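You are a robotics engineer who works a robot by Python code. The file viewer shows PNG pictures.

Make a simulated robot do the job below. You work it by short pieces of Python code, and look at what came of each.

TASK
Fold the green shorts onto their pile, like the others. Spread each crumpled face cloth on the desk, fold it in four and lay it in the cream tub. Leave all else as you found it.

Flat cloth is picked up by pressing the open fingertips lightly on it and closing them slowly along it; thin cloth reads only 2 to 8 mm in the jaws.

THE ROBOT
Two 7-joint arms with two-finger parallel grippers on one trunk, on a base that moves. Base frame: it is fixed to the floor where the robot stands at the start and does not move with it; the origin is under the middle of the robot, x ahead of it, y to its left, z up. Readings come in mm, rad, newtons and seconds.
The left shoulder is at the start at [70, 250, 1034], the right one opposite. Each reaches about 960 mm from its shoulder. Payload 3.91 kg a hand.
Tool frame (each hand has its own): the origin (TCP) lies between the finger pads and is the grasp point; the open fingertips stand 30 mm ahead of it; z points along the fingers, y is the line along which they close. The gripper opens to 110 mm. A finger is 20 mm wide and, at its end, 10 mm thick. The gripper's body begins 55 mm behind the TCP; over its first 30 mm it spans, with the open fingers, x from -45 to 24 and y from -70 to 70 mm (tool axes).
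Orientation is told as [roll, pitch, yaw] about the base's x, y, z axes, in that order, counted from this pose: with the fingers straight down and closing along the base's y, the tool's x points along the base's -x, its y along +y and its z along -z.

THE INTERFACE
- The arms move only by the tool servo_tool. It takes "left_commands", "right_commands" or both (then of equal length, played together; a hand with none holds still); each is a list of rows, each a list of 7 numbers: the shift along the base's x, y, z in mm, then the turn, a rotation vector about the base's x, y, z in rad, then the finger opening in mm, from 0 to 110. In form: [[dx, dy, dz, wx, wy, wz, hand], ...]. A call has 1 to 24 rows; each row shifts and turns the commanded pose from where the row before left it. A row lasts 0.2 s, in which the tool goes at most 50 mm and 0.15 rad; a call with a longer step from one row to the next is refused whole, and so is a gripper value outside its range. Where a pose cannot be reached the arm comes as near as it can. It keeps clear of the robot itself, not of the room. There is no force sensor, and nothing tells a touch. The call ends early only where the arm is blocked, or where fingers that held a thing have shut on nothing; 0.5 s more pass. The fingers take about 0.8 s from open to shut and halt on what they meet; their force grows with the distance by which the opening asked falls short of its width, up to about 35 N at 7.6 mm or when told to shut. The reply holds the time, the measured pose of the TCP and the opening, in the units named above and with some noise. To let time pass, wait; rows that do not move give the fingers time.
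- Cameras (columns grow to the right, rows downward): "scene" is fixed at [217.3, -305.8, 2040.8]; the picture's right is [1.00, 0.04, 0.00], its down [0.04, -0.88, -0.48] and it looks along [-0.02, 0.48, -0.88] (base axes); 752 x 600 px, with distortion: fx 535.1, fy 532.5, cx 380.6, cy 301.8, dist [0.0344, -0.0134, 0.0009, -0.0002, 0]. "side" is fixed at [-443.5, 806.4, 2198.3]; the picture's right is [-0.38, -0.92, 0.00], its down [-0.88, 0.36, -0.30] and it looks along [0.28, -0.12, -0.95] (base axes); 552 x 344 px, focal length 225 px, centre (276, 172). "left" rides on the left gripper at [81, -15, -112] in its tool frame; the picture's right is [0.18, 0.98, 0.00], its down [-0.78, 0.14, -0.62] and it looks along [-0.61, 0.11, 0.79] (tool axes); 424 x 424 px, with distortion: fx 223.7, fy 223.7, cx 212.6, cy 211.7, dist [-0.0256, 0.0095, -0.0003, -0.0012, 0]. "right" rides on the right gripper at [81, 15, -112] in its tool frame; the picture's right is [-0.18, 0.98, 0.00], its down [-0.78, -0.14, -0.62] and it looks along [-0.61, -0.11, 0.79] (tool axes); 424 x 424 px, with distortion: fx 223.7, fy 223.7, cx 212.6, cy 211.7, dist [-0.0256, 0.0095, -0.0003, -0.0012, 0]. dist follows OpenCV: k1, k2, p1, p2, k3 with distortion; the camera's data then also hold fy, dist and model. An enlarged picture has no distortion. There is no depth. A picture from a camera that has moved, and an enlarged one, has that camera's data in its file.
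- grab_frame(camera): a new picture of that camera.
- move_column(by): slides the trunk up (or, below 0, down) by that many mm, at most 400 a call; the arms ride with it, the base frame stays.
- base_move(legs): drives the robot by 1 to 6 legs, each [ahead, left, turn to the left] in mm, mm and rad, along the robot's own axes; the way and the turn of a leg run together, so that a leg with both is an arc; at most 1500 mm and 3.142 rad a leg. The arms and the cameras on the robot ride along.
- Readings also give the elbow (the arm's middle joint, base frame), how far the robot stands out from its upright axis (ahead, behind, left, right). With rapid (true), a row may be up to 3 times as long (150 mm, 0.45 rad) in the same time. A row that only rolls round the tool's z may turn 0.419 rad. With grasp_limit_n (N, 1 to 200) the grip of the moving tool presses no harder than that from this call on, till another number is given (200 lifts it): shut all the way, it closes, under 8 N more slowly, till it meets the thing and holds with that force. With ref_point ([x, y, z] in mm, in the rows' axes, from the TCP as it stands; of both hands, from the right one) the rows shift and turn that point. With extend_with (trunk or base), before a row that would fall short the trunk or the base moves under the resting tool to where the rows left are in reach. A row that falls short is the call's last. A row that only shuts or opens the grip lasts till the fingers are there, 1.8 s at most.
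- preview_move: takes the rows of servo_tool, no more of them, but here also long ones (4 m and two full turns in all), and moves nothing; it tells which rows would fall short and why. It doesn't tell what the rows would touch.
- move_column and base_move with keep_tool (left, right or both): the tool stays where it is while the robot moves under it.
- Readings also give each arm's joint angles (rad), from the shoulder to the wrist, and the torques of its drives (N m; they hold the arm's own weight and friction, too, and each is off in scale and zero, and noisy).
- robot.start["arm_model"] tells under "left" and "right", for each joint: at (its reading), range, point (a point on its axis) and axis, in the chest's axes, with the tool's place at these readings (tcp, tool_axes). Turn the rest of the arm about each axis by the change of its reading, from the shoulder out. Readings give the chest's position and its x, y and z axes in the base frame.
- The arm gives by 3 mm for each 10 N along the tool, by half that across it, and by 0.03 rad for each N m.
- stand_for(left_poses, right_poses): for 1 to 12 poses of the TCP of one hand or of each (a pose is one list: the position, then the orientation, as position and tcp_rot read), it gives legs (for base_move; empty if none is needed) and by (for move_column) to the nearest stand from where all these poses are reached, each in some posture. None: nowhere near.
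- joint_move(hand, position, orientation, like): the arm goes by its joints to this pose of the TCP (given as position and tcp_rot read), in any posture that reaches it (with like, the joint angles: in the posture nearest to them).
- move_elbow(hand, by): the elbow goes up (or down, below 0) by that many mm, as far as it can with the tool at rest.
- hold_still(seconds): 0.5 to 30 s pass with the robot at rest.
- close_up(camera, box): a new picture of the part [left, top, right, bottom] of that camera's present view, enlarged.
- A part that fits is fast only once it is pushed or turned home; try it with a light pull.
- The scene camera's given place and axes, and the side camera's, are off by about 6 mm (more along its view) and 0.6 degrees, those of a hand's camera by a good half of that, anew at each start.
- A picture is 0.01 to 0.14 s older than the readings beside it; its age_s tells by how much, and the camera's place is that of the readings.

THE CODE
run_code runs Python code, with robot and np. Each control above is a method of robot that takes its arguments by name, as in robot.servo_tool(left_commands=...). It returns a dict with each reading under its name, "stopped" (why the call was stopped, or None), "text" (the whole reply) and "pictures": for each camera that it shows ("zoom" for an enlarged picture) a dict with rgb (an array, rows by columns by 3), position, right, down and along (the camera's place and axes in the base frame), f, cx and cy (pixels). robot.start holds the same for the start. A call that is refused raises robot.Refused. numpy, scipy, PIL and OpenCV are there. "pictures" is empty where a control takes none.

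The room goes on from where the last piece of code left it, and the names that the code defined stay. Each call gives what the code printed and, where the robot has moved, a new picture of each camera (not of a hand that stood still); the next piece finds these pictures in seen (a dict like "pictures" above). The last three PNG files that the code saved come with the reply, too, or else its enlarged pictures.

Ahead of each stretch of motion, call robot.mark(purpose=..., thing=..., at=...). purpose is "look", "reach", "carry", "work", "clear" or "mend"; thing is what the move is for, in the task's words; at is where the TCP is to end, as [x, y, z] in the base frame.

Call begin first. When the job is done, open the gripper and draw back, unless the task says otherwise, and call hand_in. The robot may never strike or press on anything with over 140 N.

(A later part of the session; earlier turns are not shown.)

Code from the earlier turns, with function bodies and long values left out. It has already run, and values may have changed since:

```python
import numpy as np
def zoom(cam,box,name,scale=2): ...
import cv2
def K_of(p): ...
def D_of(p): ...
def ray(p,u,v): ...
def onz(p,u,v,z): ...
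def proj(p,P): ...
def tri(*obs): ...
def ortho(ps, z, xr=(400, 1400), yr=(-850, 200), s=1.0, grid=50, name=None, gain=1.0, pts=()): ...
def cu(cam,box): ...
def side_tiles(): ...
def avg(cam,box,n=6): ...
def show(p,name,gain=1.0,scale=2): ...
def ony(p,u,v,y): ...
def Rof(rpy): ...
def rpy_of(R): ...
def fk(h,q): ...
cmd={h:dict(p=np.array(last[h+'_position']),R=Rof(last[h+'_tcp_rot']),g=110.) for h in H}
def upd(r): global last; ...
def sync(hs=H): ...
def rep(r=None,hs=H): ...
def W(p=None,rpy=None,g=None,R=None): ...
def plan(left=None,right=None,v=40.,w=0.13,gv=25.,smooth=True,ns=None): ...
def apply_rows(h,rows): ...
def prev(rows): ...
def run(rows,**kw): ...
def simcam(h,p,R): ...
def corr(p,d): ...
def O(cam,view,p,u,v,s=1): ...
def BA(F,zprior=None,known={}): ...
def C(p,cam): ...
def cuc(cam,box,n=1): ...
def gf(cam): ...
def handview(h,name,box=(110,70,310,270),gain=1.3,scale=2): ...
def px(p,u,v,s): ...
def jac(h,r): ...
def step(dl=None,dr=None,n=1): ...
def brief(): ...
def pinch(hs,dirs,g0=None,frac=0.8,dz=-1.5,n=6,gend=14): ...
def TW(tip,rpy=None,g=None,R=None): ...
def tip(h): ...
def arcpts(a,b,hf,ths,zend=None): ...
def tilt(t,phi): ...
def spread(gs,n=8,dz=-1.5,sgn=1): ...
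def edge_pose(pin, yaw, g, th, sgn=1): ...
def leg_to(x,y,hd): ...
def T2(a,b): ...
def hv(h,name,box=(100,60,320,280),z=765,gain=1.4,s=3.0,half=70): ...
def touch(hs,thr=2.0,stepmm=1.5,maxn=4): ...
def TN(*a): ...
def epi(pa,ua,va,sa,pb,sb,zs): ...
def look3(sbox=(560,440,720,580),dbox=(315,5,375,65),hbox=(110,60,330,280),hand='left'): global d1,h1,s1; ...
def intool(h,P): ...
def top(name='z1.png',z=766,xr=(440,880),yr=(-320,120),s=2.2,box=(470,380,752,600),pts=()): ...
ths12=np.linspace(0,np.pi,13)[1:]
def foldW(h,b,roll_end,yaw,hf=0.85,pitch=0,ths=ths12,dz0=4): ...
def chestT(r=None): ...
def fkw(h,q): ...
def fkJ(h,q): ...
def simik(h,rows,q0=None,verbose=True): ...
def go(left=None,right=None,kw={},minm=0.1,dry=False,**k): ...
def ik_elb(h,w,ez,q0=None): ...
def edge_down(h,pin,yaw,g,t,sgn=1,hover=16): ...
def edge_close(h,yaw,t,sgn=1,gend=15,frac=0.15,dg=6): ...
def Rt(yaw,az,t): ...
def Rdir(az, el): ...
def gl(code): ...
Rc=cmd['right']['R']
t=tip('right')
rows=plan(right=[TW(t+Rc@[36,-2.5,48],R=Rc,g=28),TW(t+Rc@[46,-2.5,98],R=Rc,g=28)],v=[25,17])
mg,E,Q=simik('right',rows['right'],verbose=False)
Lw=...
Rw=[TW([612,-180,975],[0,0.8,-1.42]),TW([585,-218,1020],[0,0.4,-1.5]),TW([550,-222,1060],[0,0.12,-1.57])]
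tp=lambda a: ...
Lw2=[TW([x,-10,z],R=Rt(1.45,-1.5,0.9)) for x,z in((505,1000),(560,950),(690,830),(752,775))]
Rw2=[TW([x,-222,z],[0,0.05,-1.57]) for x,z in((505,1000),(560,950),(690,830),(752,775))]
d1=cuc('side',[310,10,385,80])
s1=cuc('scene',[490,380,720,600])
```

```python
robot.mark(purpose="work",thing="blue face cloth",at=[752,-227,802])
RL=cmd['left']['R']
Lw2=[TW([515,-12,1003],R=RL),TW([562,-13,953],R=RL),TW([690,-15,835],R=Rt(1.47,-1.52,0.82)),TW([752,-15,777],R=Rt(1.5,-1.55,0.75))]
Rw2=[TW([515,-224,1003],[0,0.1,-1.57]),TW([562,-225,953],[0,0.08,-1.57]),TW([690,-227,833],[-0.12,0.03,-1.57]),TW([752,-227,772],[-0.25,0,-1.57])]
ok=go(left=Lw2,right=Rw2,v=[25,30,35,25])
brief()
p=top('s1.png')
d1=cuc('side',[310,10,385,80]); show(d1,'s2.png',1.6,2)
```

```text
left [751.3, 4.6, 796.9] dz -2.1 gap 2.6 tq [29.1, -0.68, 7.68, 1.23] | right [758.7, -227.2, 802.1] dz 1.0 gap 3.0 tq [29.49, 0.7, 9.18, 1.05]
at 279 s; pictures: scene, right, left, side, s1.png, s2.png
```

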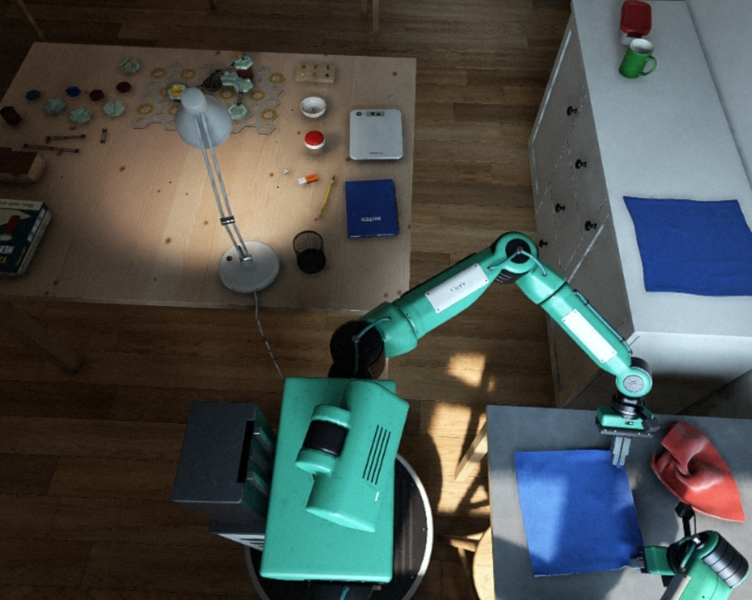

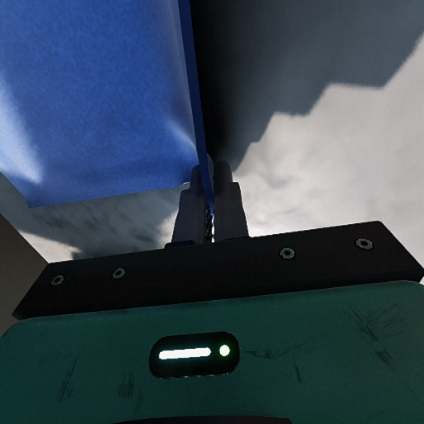

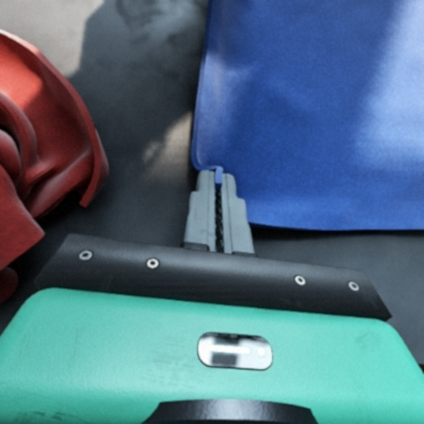

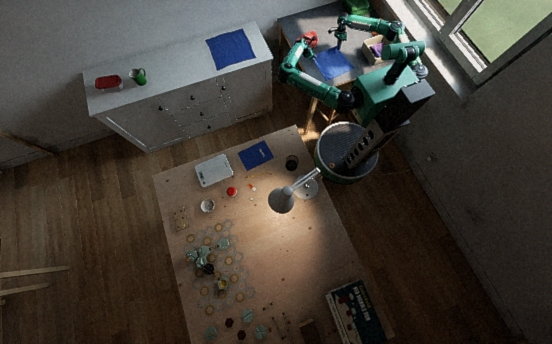

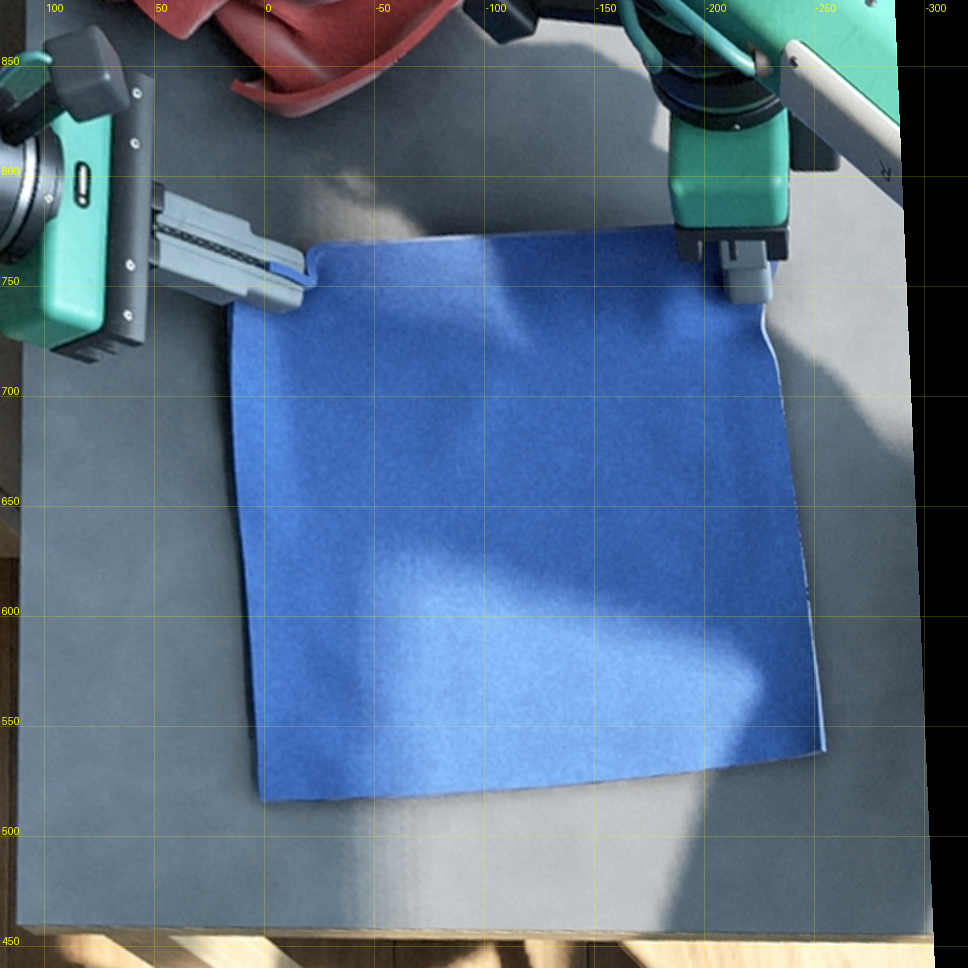

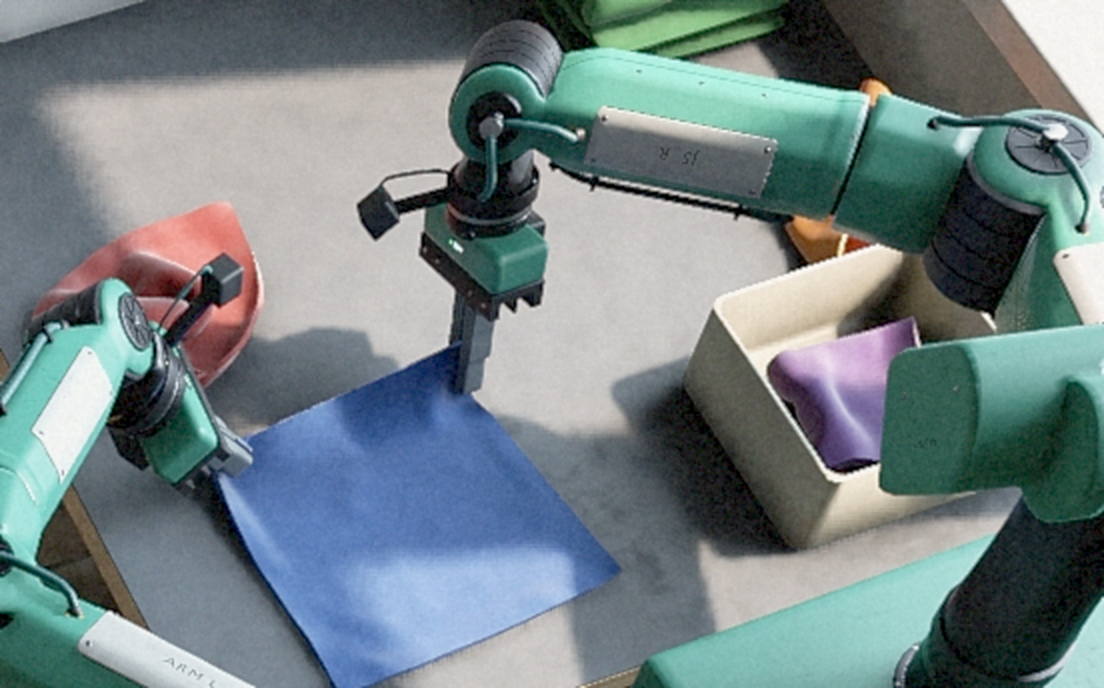

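```python
robot.mark(purpose="clear",thing="blue face cloth",at=[765,-225,830])
Lw=[TW([757,-14,778],R=cmd['left']['R'],g=32),TW([762,0,803],R=Rt(1.56,-1.55,0.55),g=32),TW([759,4,800],R=Rt(1.65,-1.5,0.16),g=32)]
Rw=[TW([759,-227,773],[-0.22,0,-1.57],32),TW([767,-227,800],[-0.1,0.05,-1.53],32),TW([775,-225,800],[0,0.10,-1.49],32)]
ok=go(left=Lw,right=Rw,v=[15,20,20],gv=16)
robot.hold_still(seconds=1.0)
rep()
p=top('s1.png')
hv('left','L'); 
```

```text
left [758.6, 8.0, 828.5] [0.003, 0.157, 1.65] gap 31.6 cmd [758.7   8.8 829.6] elb [500.1, 271.9, 1156.9] 
    q [1.939, 0.421, -2.215, 1.431, 2.121, -1.049, 2.4] tq [30.42, -1.9, 7.4, -2.15, -0.11, 0.08, -0.08]
right [774.2, -228.5, 830.9] [-0.005, 0.096, -1.492] gap 32.0 cmd [ 775.2 -228.   829.9] elb [527.1, -525.2, 1023.1] 
    q [1.541, 0.429, -1.548, 1.325, -1.534, 1.503, -0.75] tq [28.7, -0.23, 10.53, 0.75, -0.1, 0.01, -0.07]
base [78.6, -130.1, 0.008] chest [86.9, -129.4, 1034.0] t 281.3
at 282 s; pictures: scene, right, left, side, s1.png, La.png, Lb.png
```

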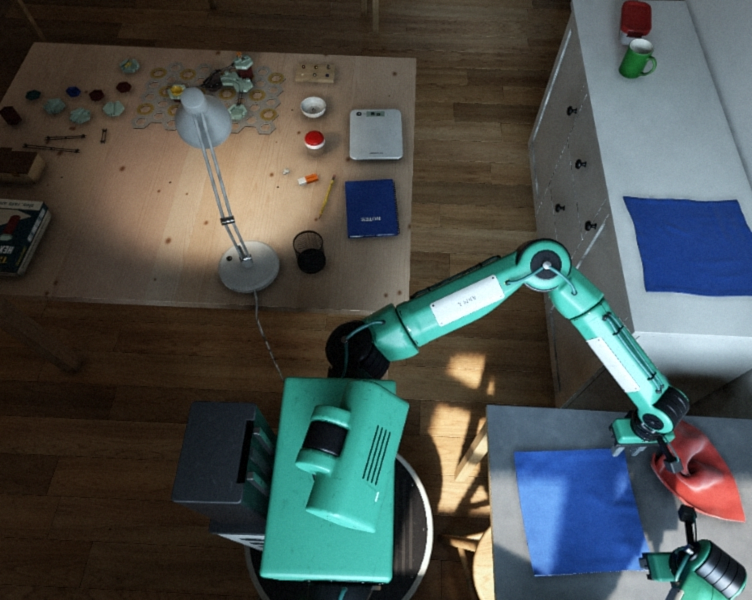

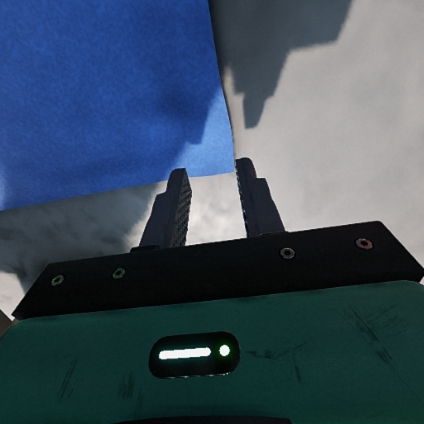

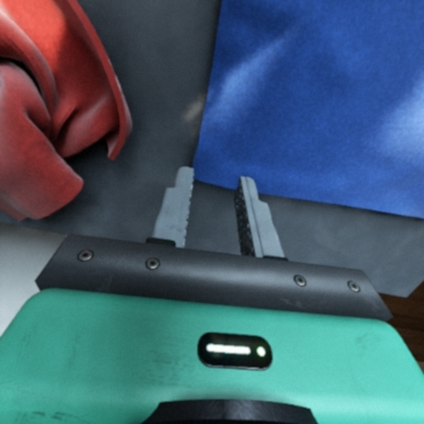

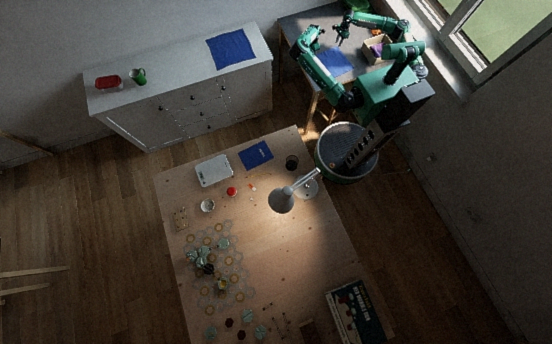

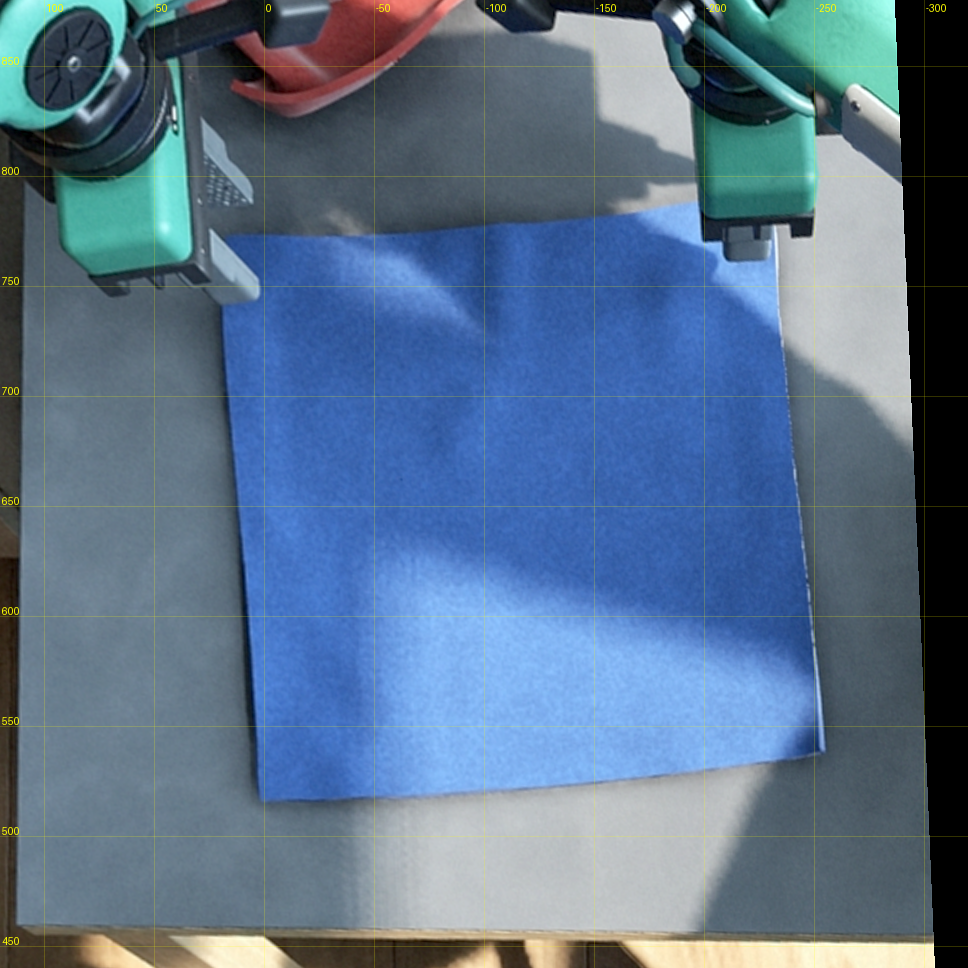

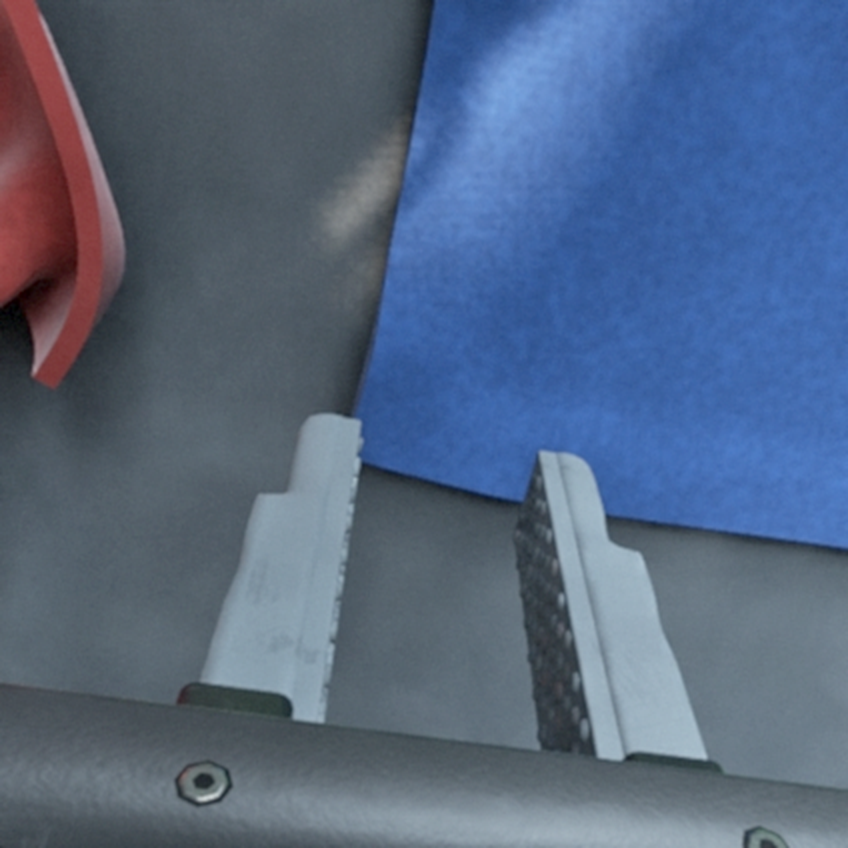

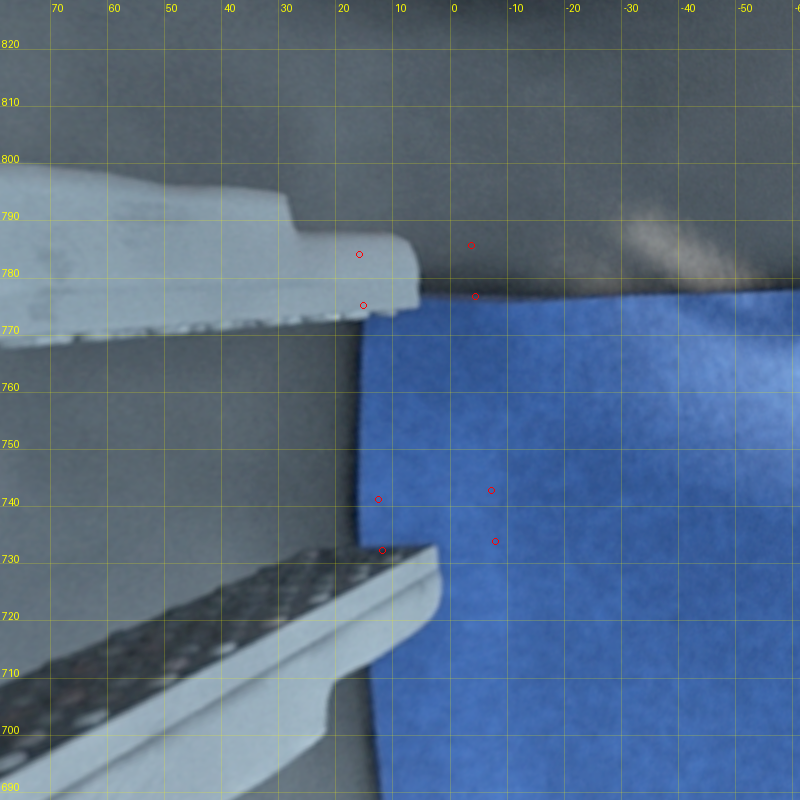

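```python
p=hv('right','R',gain=1.8)
```

```text
at 282 s; pictures: Ra.png, Rb.png
```

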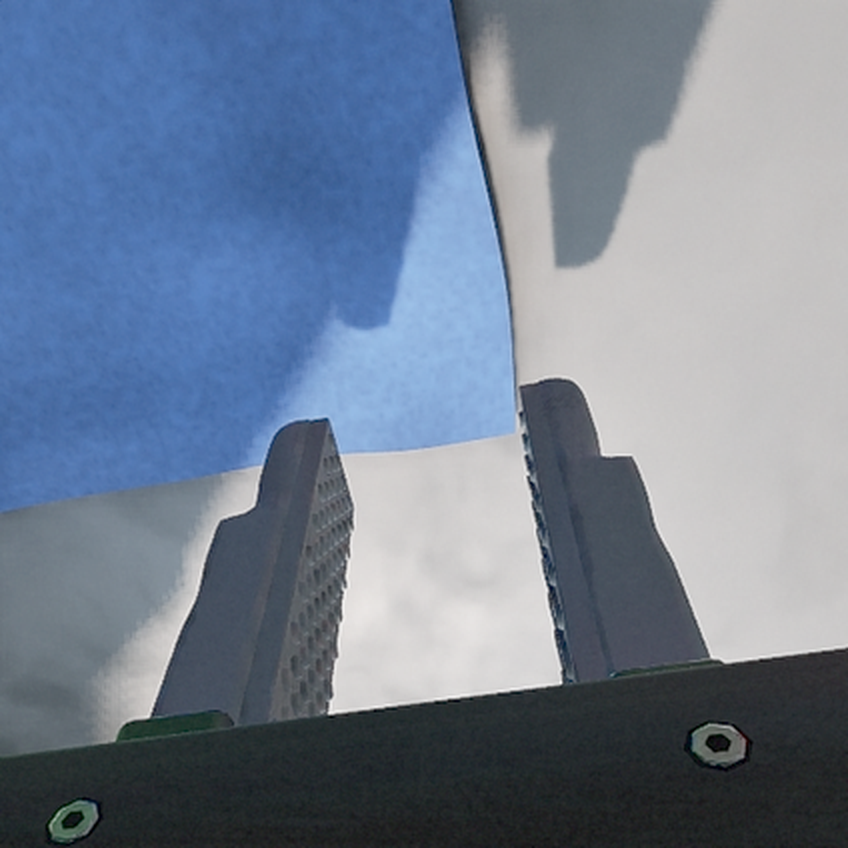

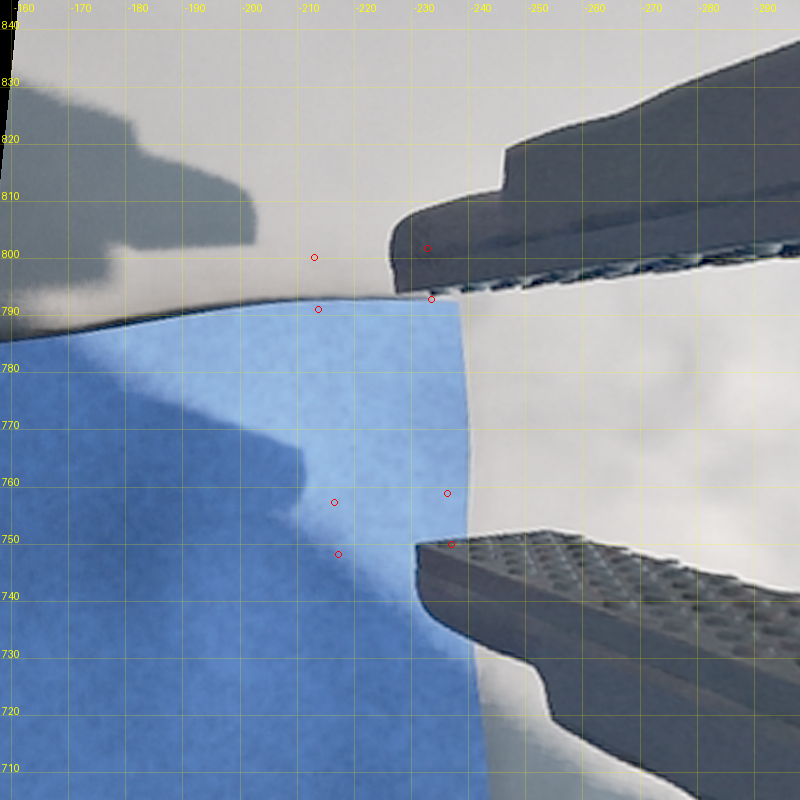

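```python
robot.mark(purpose="reach",thing="blue face cloth",at=[778,-222,794])
RLp=Rt(1.60,-1.54,0.10); RRp=Rof([0,0.08,-1.55])
ok=go(left=[TW([762.5,-3,774],R=RLp,g=32),TW([762.5,-3,763.5],R=RLp,g=32)],right=[TW([778.5,-221.5,774],R=RRp,g=32),TW([778.5,-221.5,764],R=RRp,g=32)],v=[25,10])
brief()
if ok:
    touch(['left','right'],thr=1.5)
    pinch(['left','right'],[[-1,-0.03],[-1,-0.02]],dz=0,n=4,gend=13,frac=0.6); brief()
    handview('left','s1.png'); handview('right','s2.png',gain=1.8)
```

```text
left [762.5, -0.9, 794.3] dz 0.9 gap 31.6 tq [26.93, -2.39, 5.94, -1.33] | right [777.8, -224.8, 796.6] dz 2.7 gap 32.0 tq [25.74, -0.52, 8.77, 0.82]
left [762.5, -0.9, 794.0] dz 2.1 gap 31.6 tq [25.36, -2.2, 4.76, -1.27] | right [777.8, -224.8, 796.6] dz 2.7 gap 32.0 tq [25.89, -0.44, 8.68, 0.93]
left [756.9, -1.4, 794.2] dz 2.3 gap 5.2 tq [25.2, -2.53, 5.04, -1.47] | right [771.9, -224.8, 796.8] dz 2.9 gap 4.0 tq [25.7, 0.25, 8.63, 1.17]
at 290 s; pictures: scene, right, left, side, s1.png, s2.png
```

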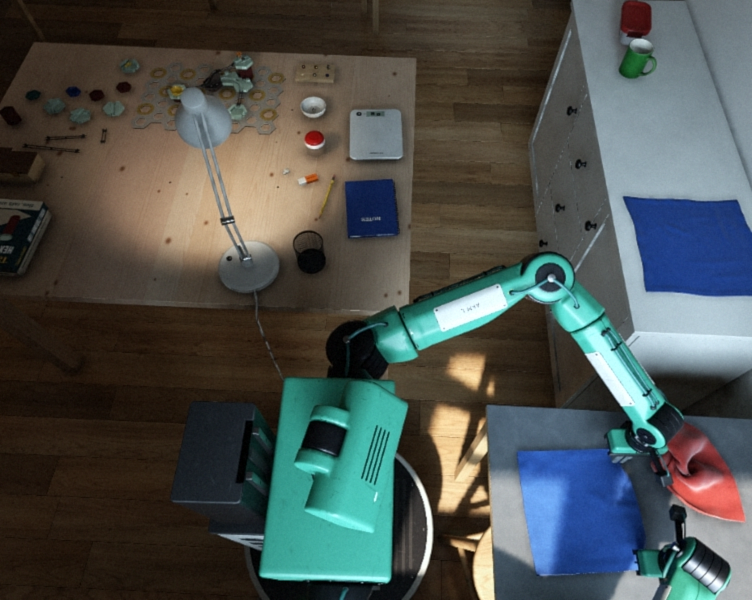

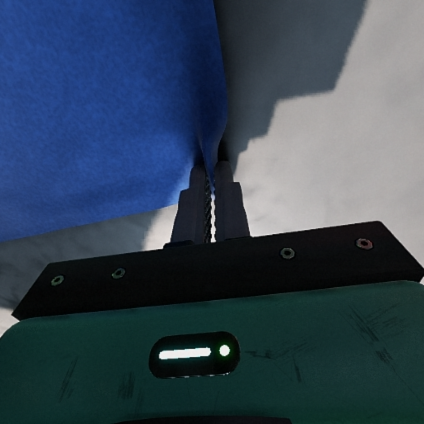

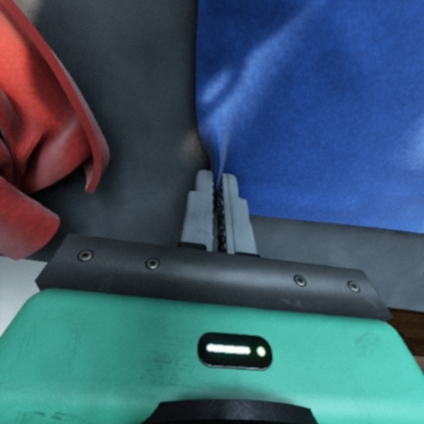

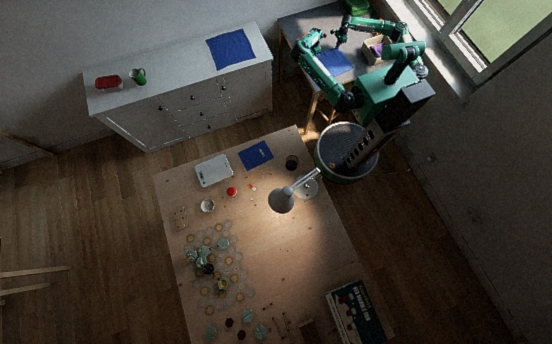

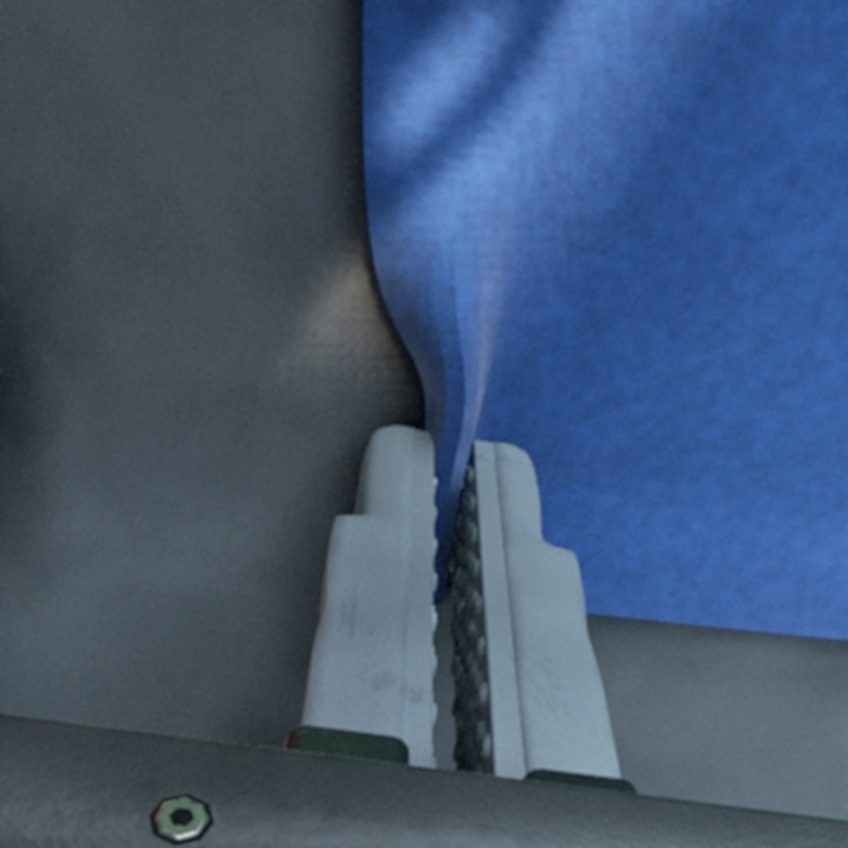

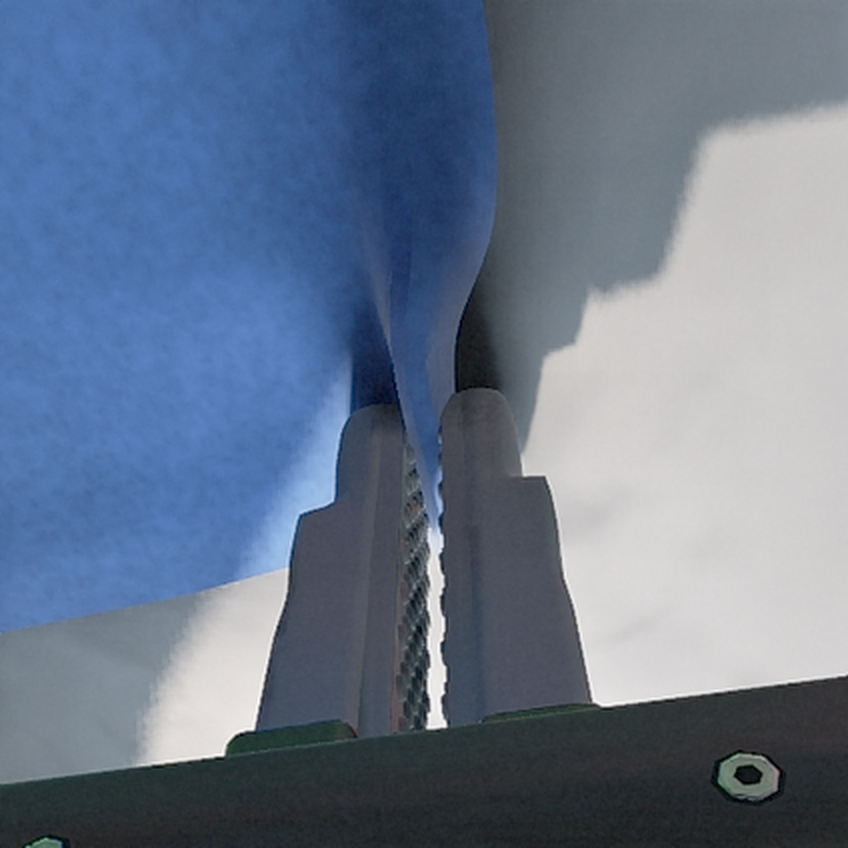

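```python
def corners(mask_fn,box=(470,380,752,600),z=765):
    p=cuc('scene',list(box),2)
    s=3.0; xr=(450,880); yr=(-300,110)
    o=ortho([p],z,xr=xr,yr=yr,s=s,grid=0).astype(float)
    m=mask_fn(o[...,0],o[...,1],o[...,2]).astype(np.uint8)
    m=cv2.morphologyEx(m,cv2.MORPH_OPEN,np.ones((3,3),np.uint8))
    n,lab,st,_=cv2.connectedComponentsWithStats(m); k=1+np.argmax(st[1:,4])
    ii,jj=np.nonzero(lab==k); X=xr[1]-ii/s; Y=yr[1]-jj/s
    out={}
    for nm,(a,b) in dict(NL=(-1,1),NR=(-1,-1),FL=(1,1),FR=(1,-1)).items():
        j=np.argmax(a*X+b*Y); out[nm]=np.array([X[j],Y[j]]).round(1)
    return out
mblue=lambda r,g,b:(b>1.55*r+8)&(b>g*1.2)
cn=corners(mblue); print(cn)
top('s1.png')
e=cn['NL']-cn['NR']; e/=np.linalg.norm(e); nrm=np.array([e[1],-e[0]]); print(e,nrm)
bL=np.r_[cn['NL']+[2,-2]-18*e+33*nrm,777]; bR=np.r_[cn['NR']+[-2,-7]+17*e+33*nrm,778]; print(bL,bR,np.linalg.norm(bL-bR),np.linalg.norm(tip('left')-tip('right')))
Lf=foldW('left',bL,-0.5,1.62,pitch=0.1); Rf=foldW('right',bR,0.5,-1.5,pitch=0.08)
go(left=Lf,right=Rf,v=30,dry=True)
```

```text
{'NL': array([524.3,   4.7]), 'NR': array([ 542.3, -254. ]), 'FL': array([741. ,  18.3]), 'FR': array([ 759.7, -242. ])}
[-0.06941085  0.99758816] [0.99758816 0.06941085]
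[560.46980453 -12.96602881 777.        ] [ 572.04042478 -241.75044326  778.        ] 229.0789984915951 219.0373124584029
 sim left: margins [ 0.69  0.8   0.17  0.16  0.83  0.9  -0.77] q_end [ 2.14  0.41 -2.39  2.36  0.94 -0.94  3.78] elbow_end [ 471.  273. 1220.] min y 263 min z 1142
 sim right: margins [1.34 0.82 0.86 0.18 0.62 0.5  2.27] q_end [ 1.49  0.75 -1.7   2.34 -2.24  1.4   0.05] elbow_end [ 462. -633. 1009.] min y -633 min z 1009
NOT RUN: every row is in reach (limit warning)
at 290 s; pictures: scene, side, s1.png
```

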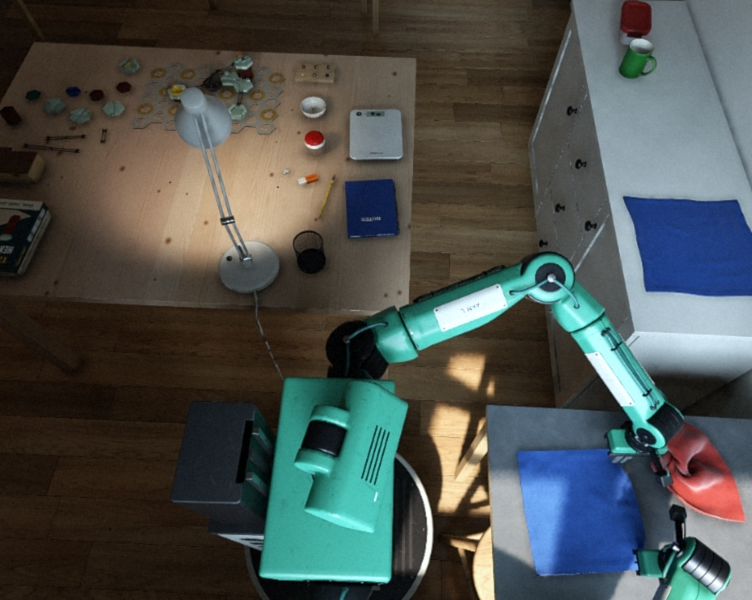

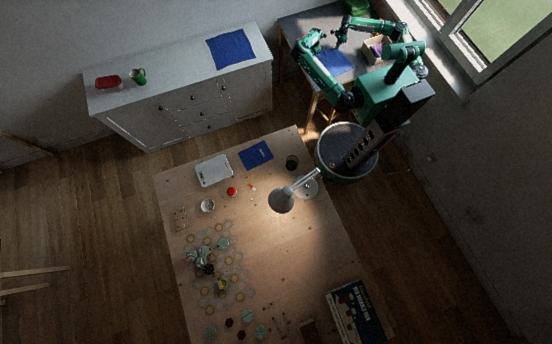

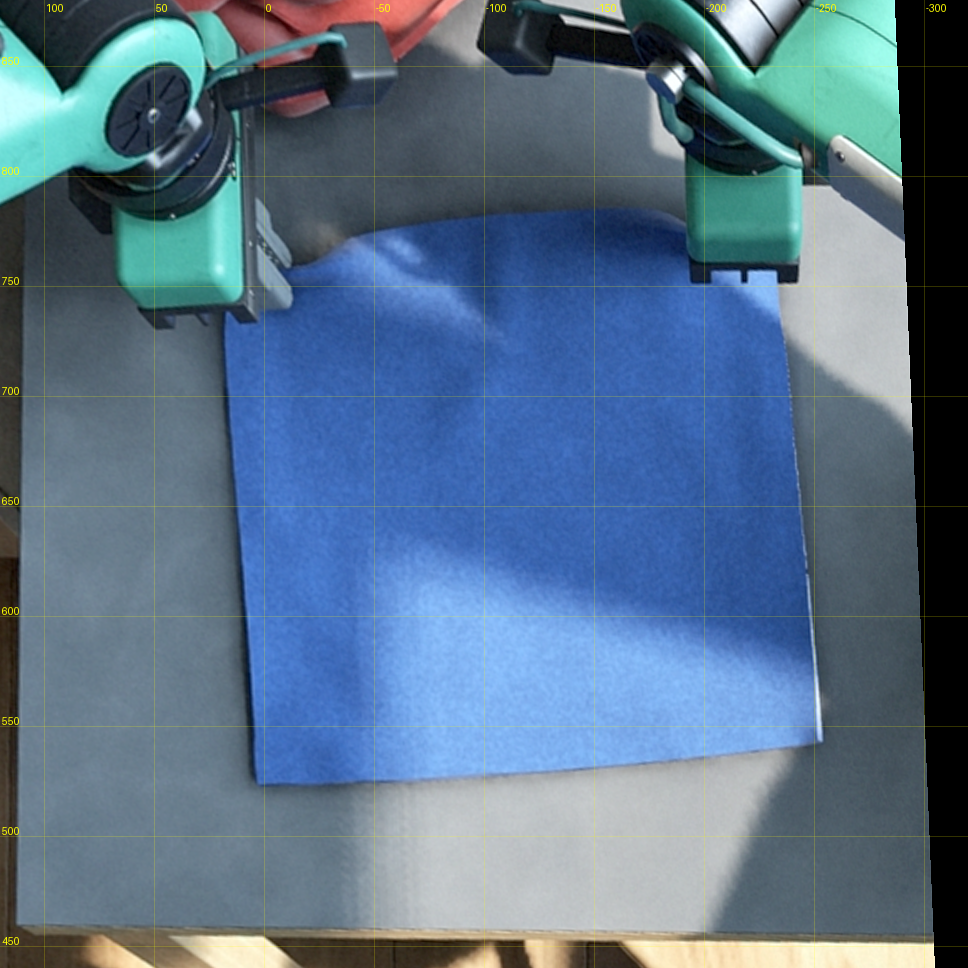

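```python
bL=np.array([559,-17,777.]); bR=np.array([573,-238,778.])
def foldG(h,b,rpy0,rpy1,hf=0.85,ths=ths12,dz0=4):
    a=tip(h)+[0,0,dz0]; r0=np.array(rpy0,float); r1=np.array(rpy1,float)
    return [TW(p,list(r0+(r1-r0)*np.clip((t/np.pi-0.1)/0.8,0,1))) for p,t in zip(arcpts(a,b,hf,ths),ths)]
for yaw in (1.55,1.4,1.25):
  for roll in (0,-0.25):
    for pit in (0.1,0.4,0.6):
        rows=plan(left=foldG('left',bL,[0,0.1,1.6],[roll,pit,yaw]),v=30)
        mg,E,Q=simik('left',rows['left'],verbose=False)
        print(yaw,roll,pit,np.round(np.min(np.atleast_2d(mg),0),2),E[-1].round())
```

```text
1.55 0 0.1 [0.84 0.8  0.29 0.44 0.81 0.87 0.13] [ 469.  306. 1193.]
1.55 0 0.4 [0.9  0.8  0.34 0.41 0.79 0.9  0.32] [ 439.  377. 1145.]
1.55 0 0.6 [0.95 0.8  0.4  0.41 0.77 0.9  0.48] [ 415.  415. 1104.]
1.55 -0.25 0.1 [ 0.75  0.8   0.21  0.28  0.83  0.9  -0.28] [ 462.  293. 1219.]
1.55 -0.25 0.4 [ 0.81  0.8   0.23  0.25  0.83  0.9  -0.21] [ 432.  373. 1168.]
1.55 -0.25 0.6 [ 0.87  0.8   0.25  0.25  0.82  0.9  -0.11] [ 407.  414. 1130.]
1.4 0 0.1 [0.85 0.8  0.32 0.45 0.81 0.86 0.29] [ 470.  310. 1185.]
1.4 0 0.4 [0.92 0.8  0.39 0.45 0.79 0.89 0.52] [ 442.  378. 1133.]
1.4 0 0.6 [0.97 0.8  0.4  0.47 0.75 0.9  0.59] [ 420.  412. 1092.]
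1.4 -0.25 0.1 [ 0.78  0.8   0.23  0.29  0.83  0.9  -0.08] [ 459.  309. 1207.]
1.4 -0.25 0.4 [0.85 0.8  0.27 0.29 0.83 0.9  0.1 ] [ 428.  383. 1156.]
1.4 -0.25 0.6 [0.91 0.8  0.31 0.31 0.82 0.9  0.33] [ 404.  421. 1116.]
1.25 0 0.1 [0.87 0.8  0.35 0.46 0.81 0.86 0.45] [ 472.  313. 1178.]
1.25 0 0.4 [0.94 0.8  0.4  0.49 0.78 0.89 0.59] [ 447.  376. 1124.]
1.25 0 0.6 [0.99 0.8  0.4  0.53 0.71 0.9  0.59] [ 429.  406. 1084.]
1.25 -0.25 0.1 [0.8  0.8  0.26 0.3  0.83 0.9  0.12] [ 457.  323. 1196.]
1.25 -0.25 0.4 [0.88 0.8  0.32 0.33 0.83 0.9  0.4 ] [ 426.  392. 1141.]
1.25 -0.25 0.6 [0.94 0.8  0.4  0.36 0.82 0.9  0.59] [ 404.  425. 1097.]
at 290 s; pictures: none, as the robot has not moved
```

```python
robot.mark(purpose="work",thing="blue face cloth",at=[562,-240,806])
Lf=foldG('left',bL,[0,0.1,1.6],[-0.18,0.3,1.38]); Rf=foldG('right',bR,[0,0.08,-1.55],[0.4,0.08,-1.5])
ok=go(left=Lf,right=Rf,v=30); rep()
top('s1.png',z=770)
handview('left','s2.png',box=(100,40,330,270)); handview('right','s3.png',box=(100,40,330,270),gain=1.6)
```

```text
left [555.8, -8.2, 803.6] [-0.173, 0.303, 1.38] gap 5.0 cmd [555.4  -7.4 805.2] elb [439.9, 374.1, 1145.0] 
    q [1.97, 0.719, -2.192, 2.189, 1.56, -0.773, 2.801] tq [21.21, -3.91, 6.14, -0.03, -0.1, 0.24, -0.08]
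right [561.6, -241.3, 806.3] [0.396, 0.084, -1.499] gap 4.0 cmd [ 561.5 -241.   805.5] elb [464.9, -630.0, 1013.1] 
    q [1.51, 0.733, -1.669, 2.286, -2.094, 1.396, -0.009] tq [20.07, 0.19, 9.32, 1.8, -0.56, 0.03, -0.06]
base [78.6, -130.1, 0.008] chest [85.6, -129.4, 1033.5] t 293.5
at 294 s; pictures: scene, right, left, side, s1.png, s2.png, s3.png
```

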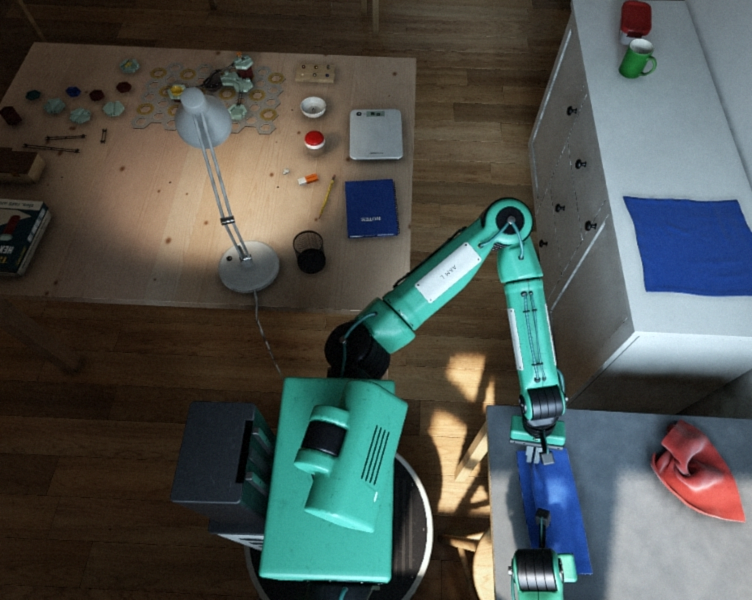

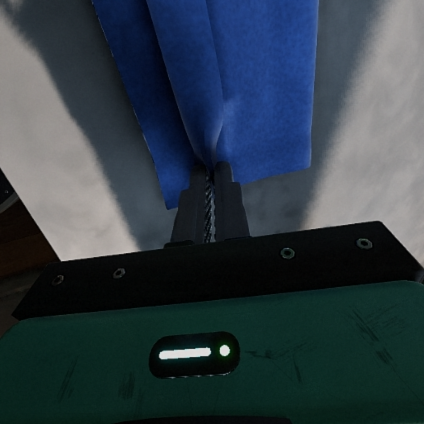

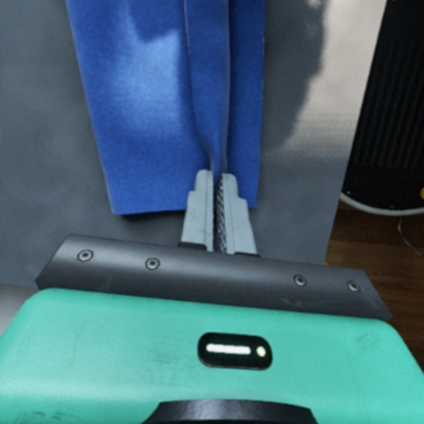

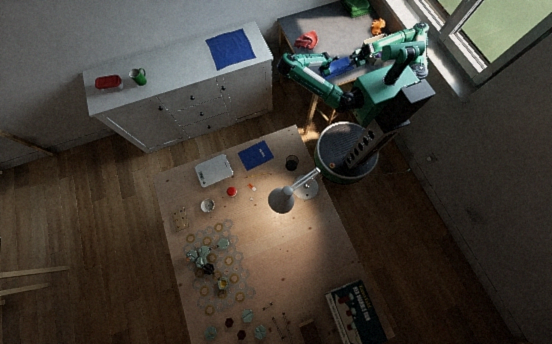

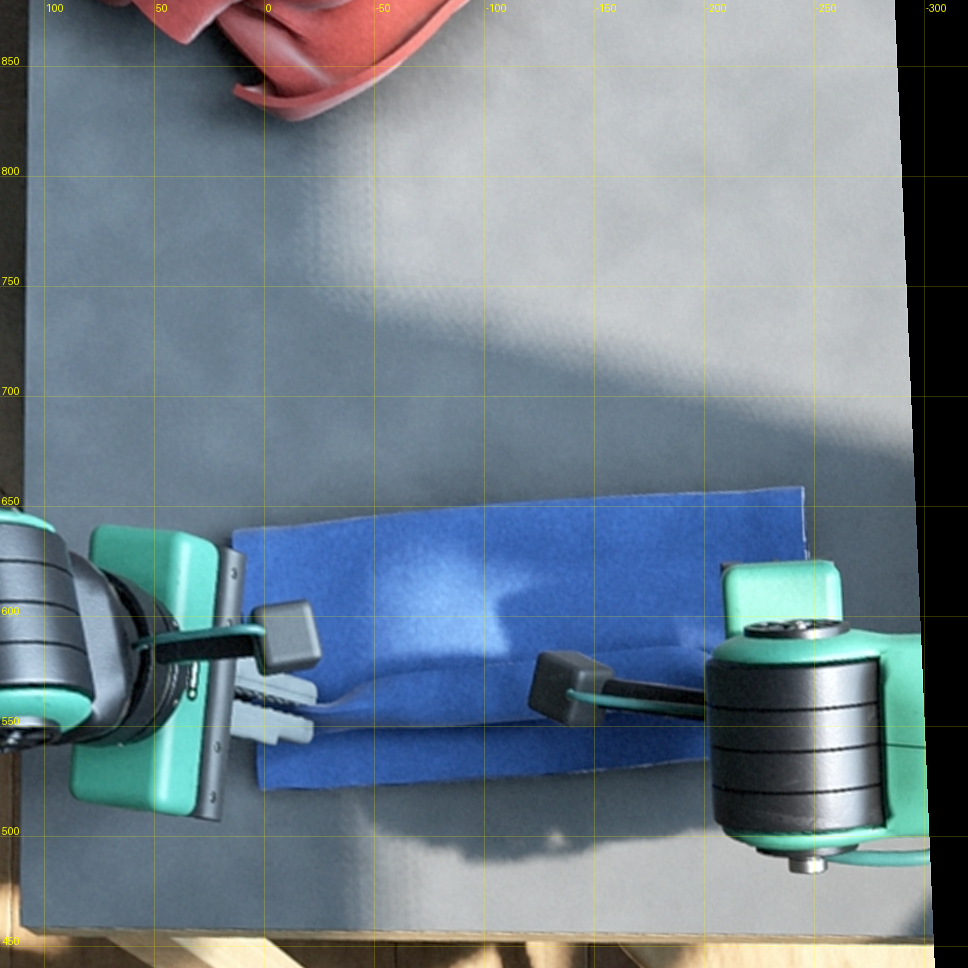

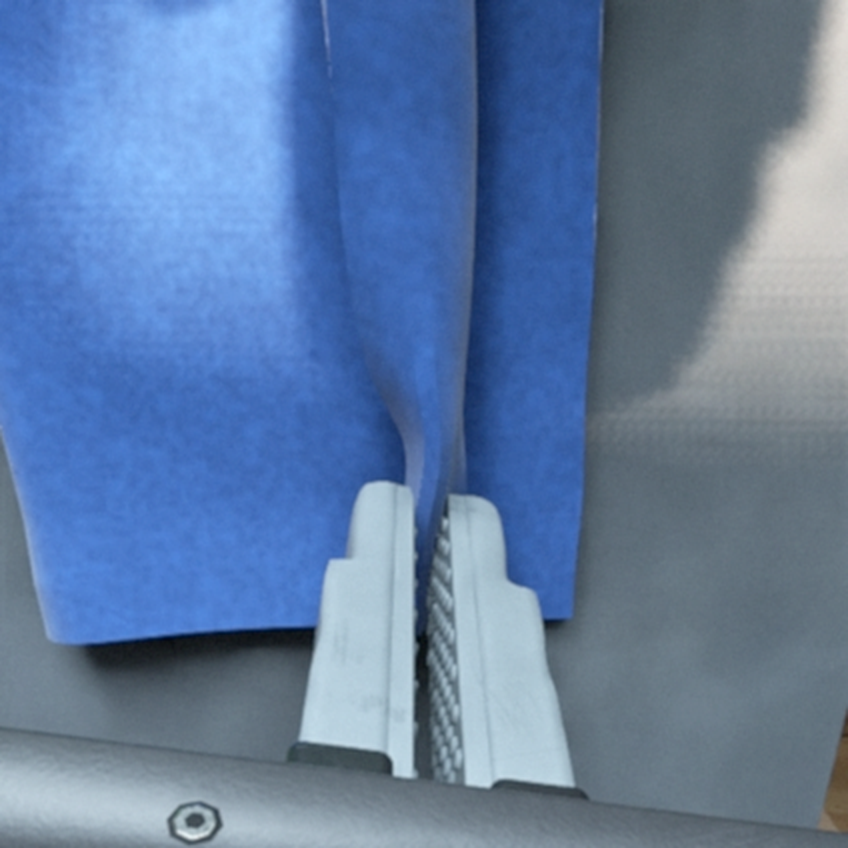

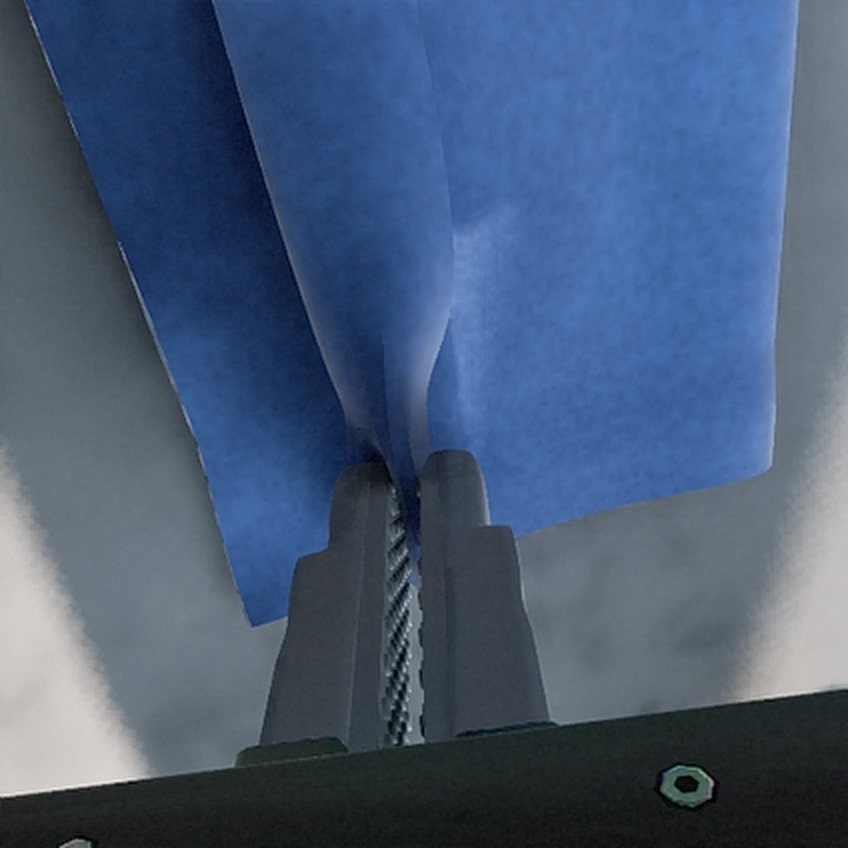

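```python
robot.mark(purpose="clear",thing="blue face cloth",at=[545,-240,840])
Lw=[TW([564,-17,779],[-0.08,0.3,1.38],28),TW([538,-18,782],[0,0.3,1.3],28),TW([533,-8,815],[0,0.25,1.1],32)]
Rw=[TW([578,-238,780],[0.2,0.08,-1.5],28),TW([552,-240,782],[0.05,0.08,-1.5],28),TW([548,-250,815],[0,0.05,-1.6],32)]
ok=go(left=Lw,right=Rw,v=[10,14,25],gv=12); brief()
top('s1.png',z=769)
handview('left','s2.png',box=(60,0,360,300)); handview('right','s3.png',box=(60,0,360,300),gain=1.6)
```

```text
left [536.6, -2.1, 842.9] dz -1.2 gap 31.0 tq [22.48, -3.41, 6.94, -0.3] | right [547.1, -252.2, 845.8] dz 0.8 gap 31.0 tq [20.37, -0.6, 9.77, 0.18]
at 296 s; pictures: scene, right, left, side, s1.png, s2.png, s3.png
```

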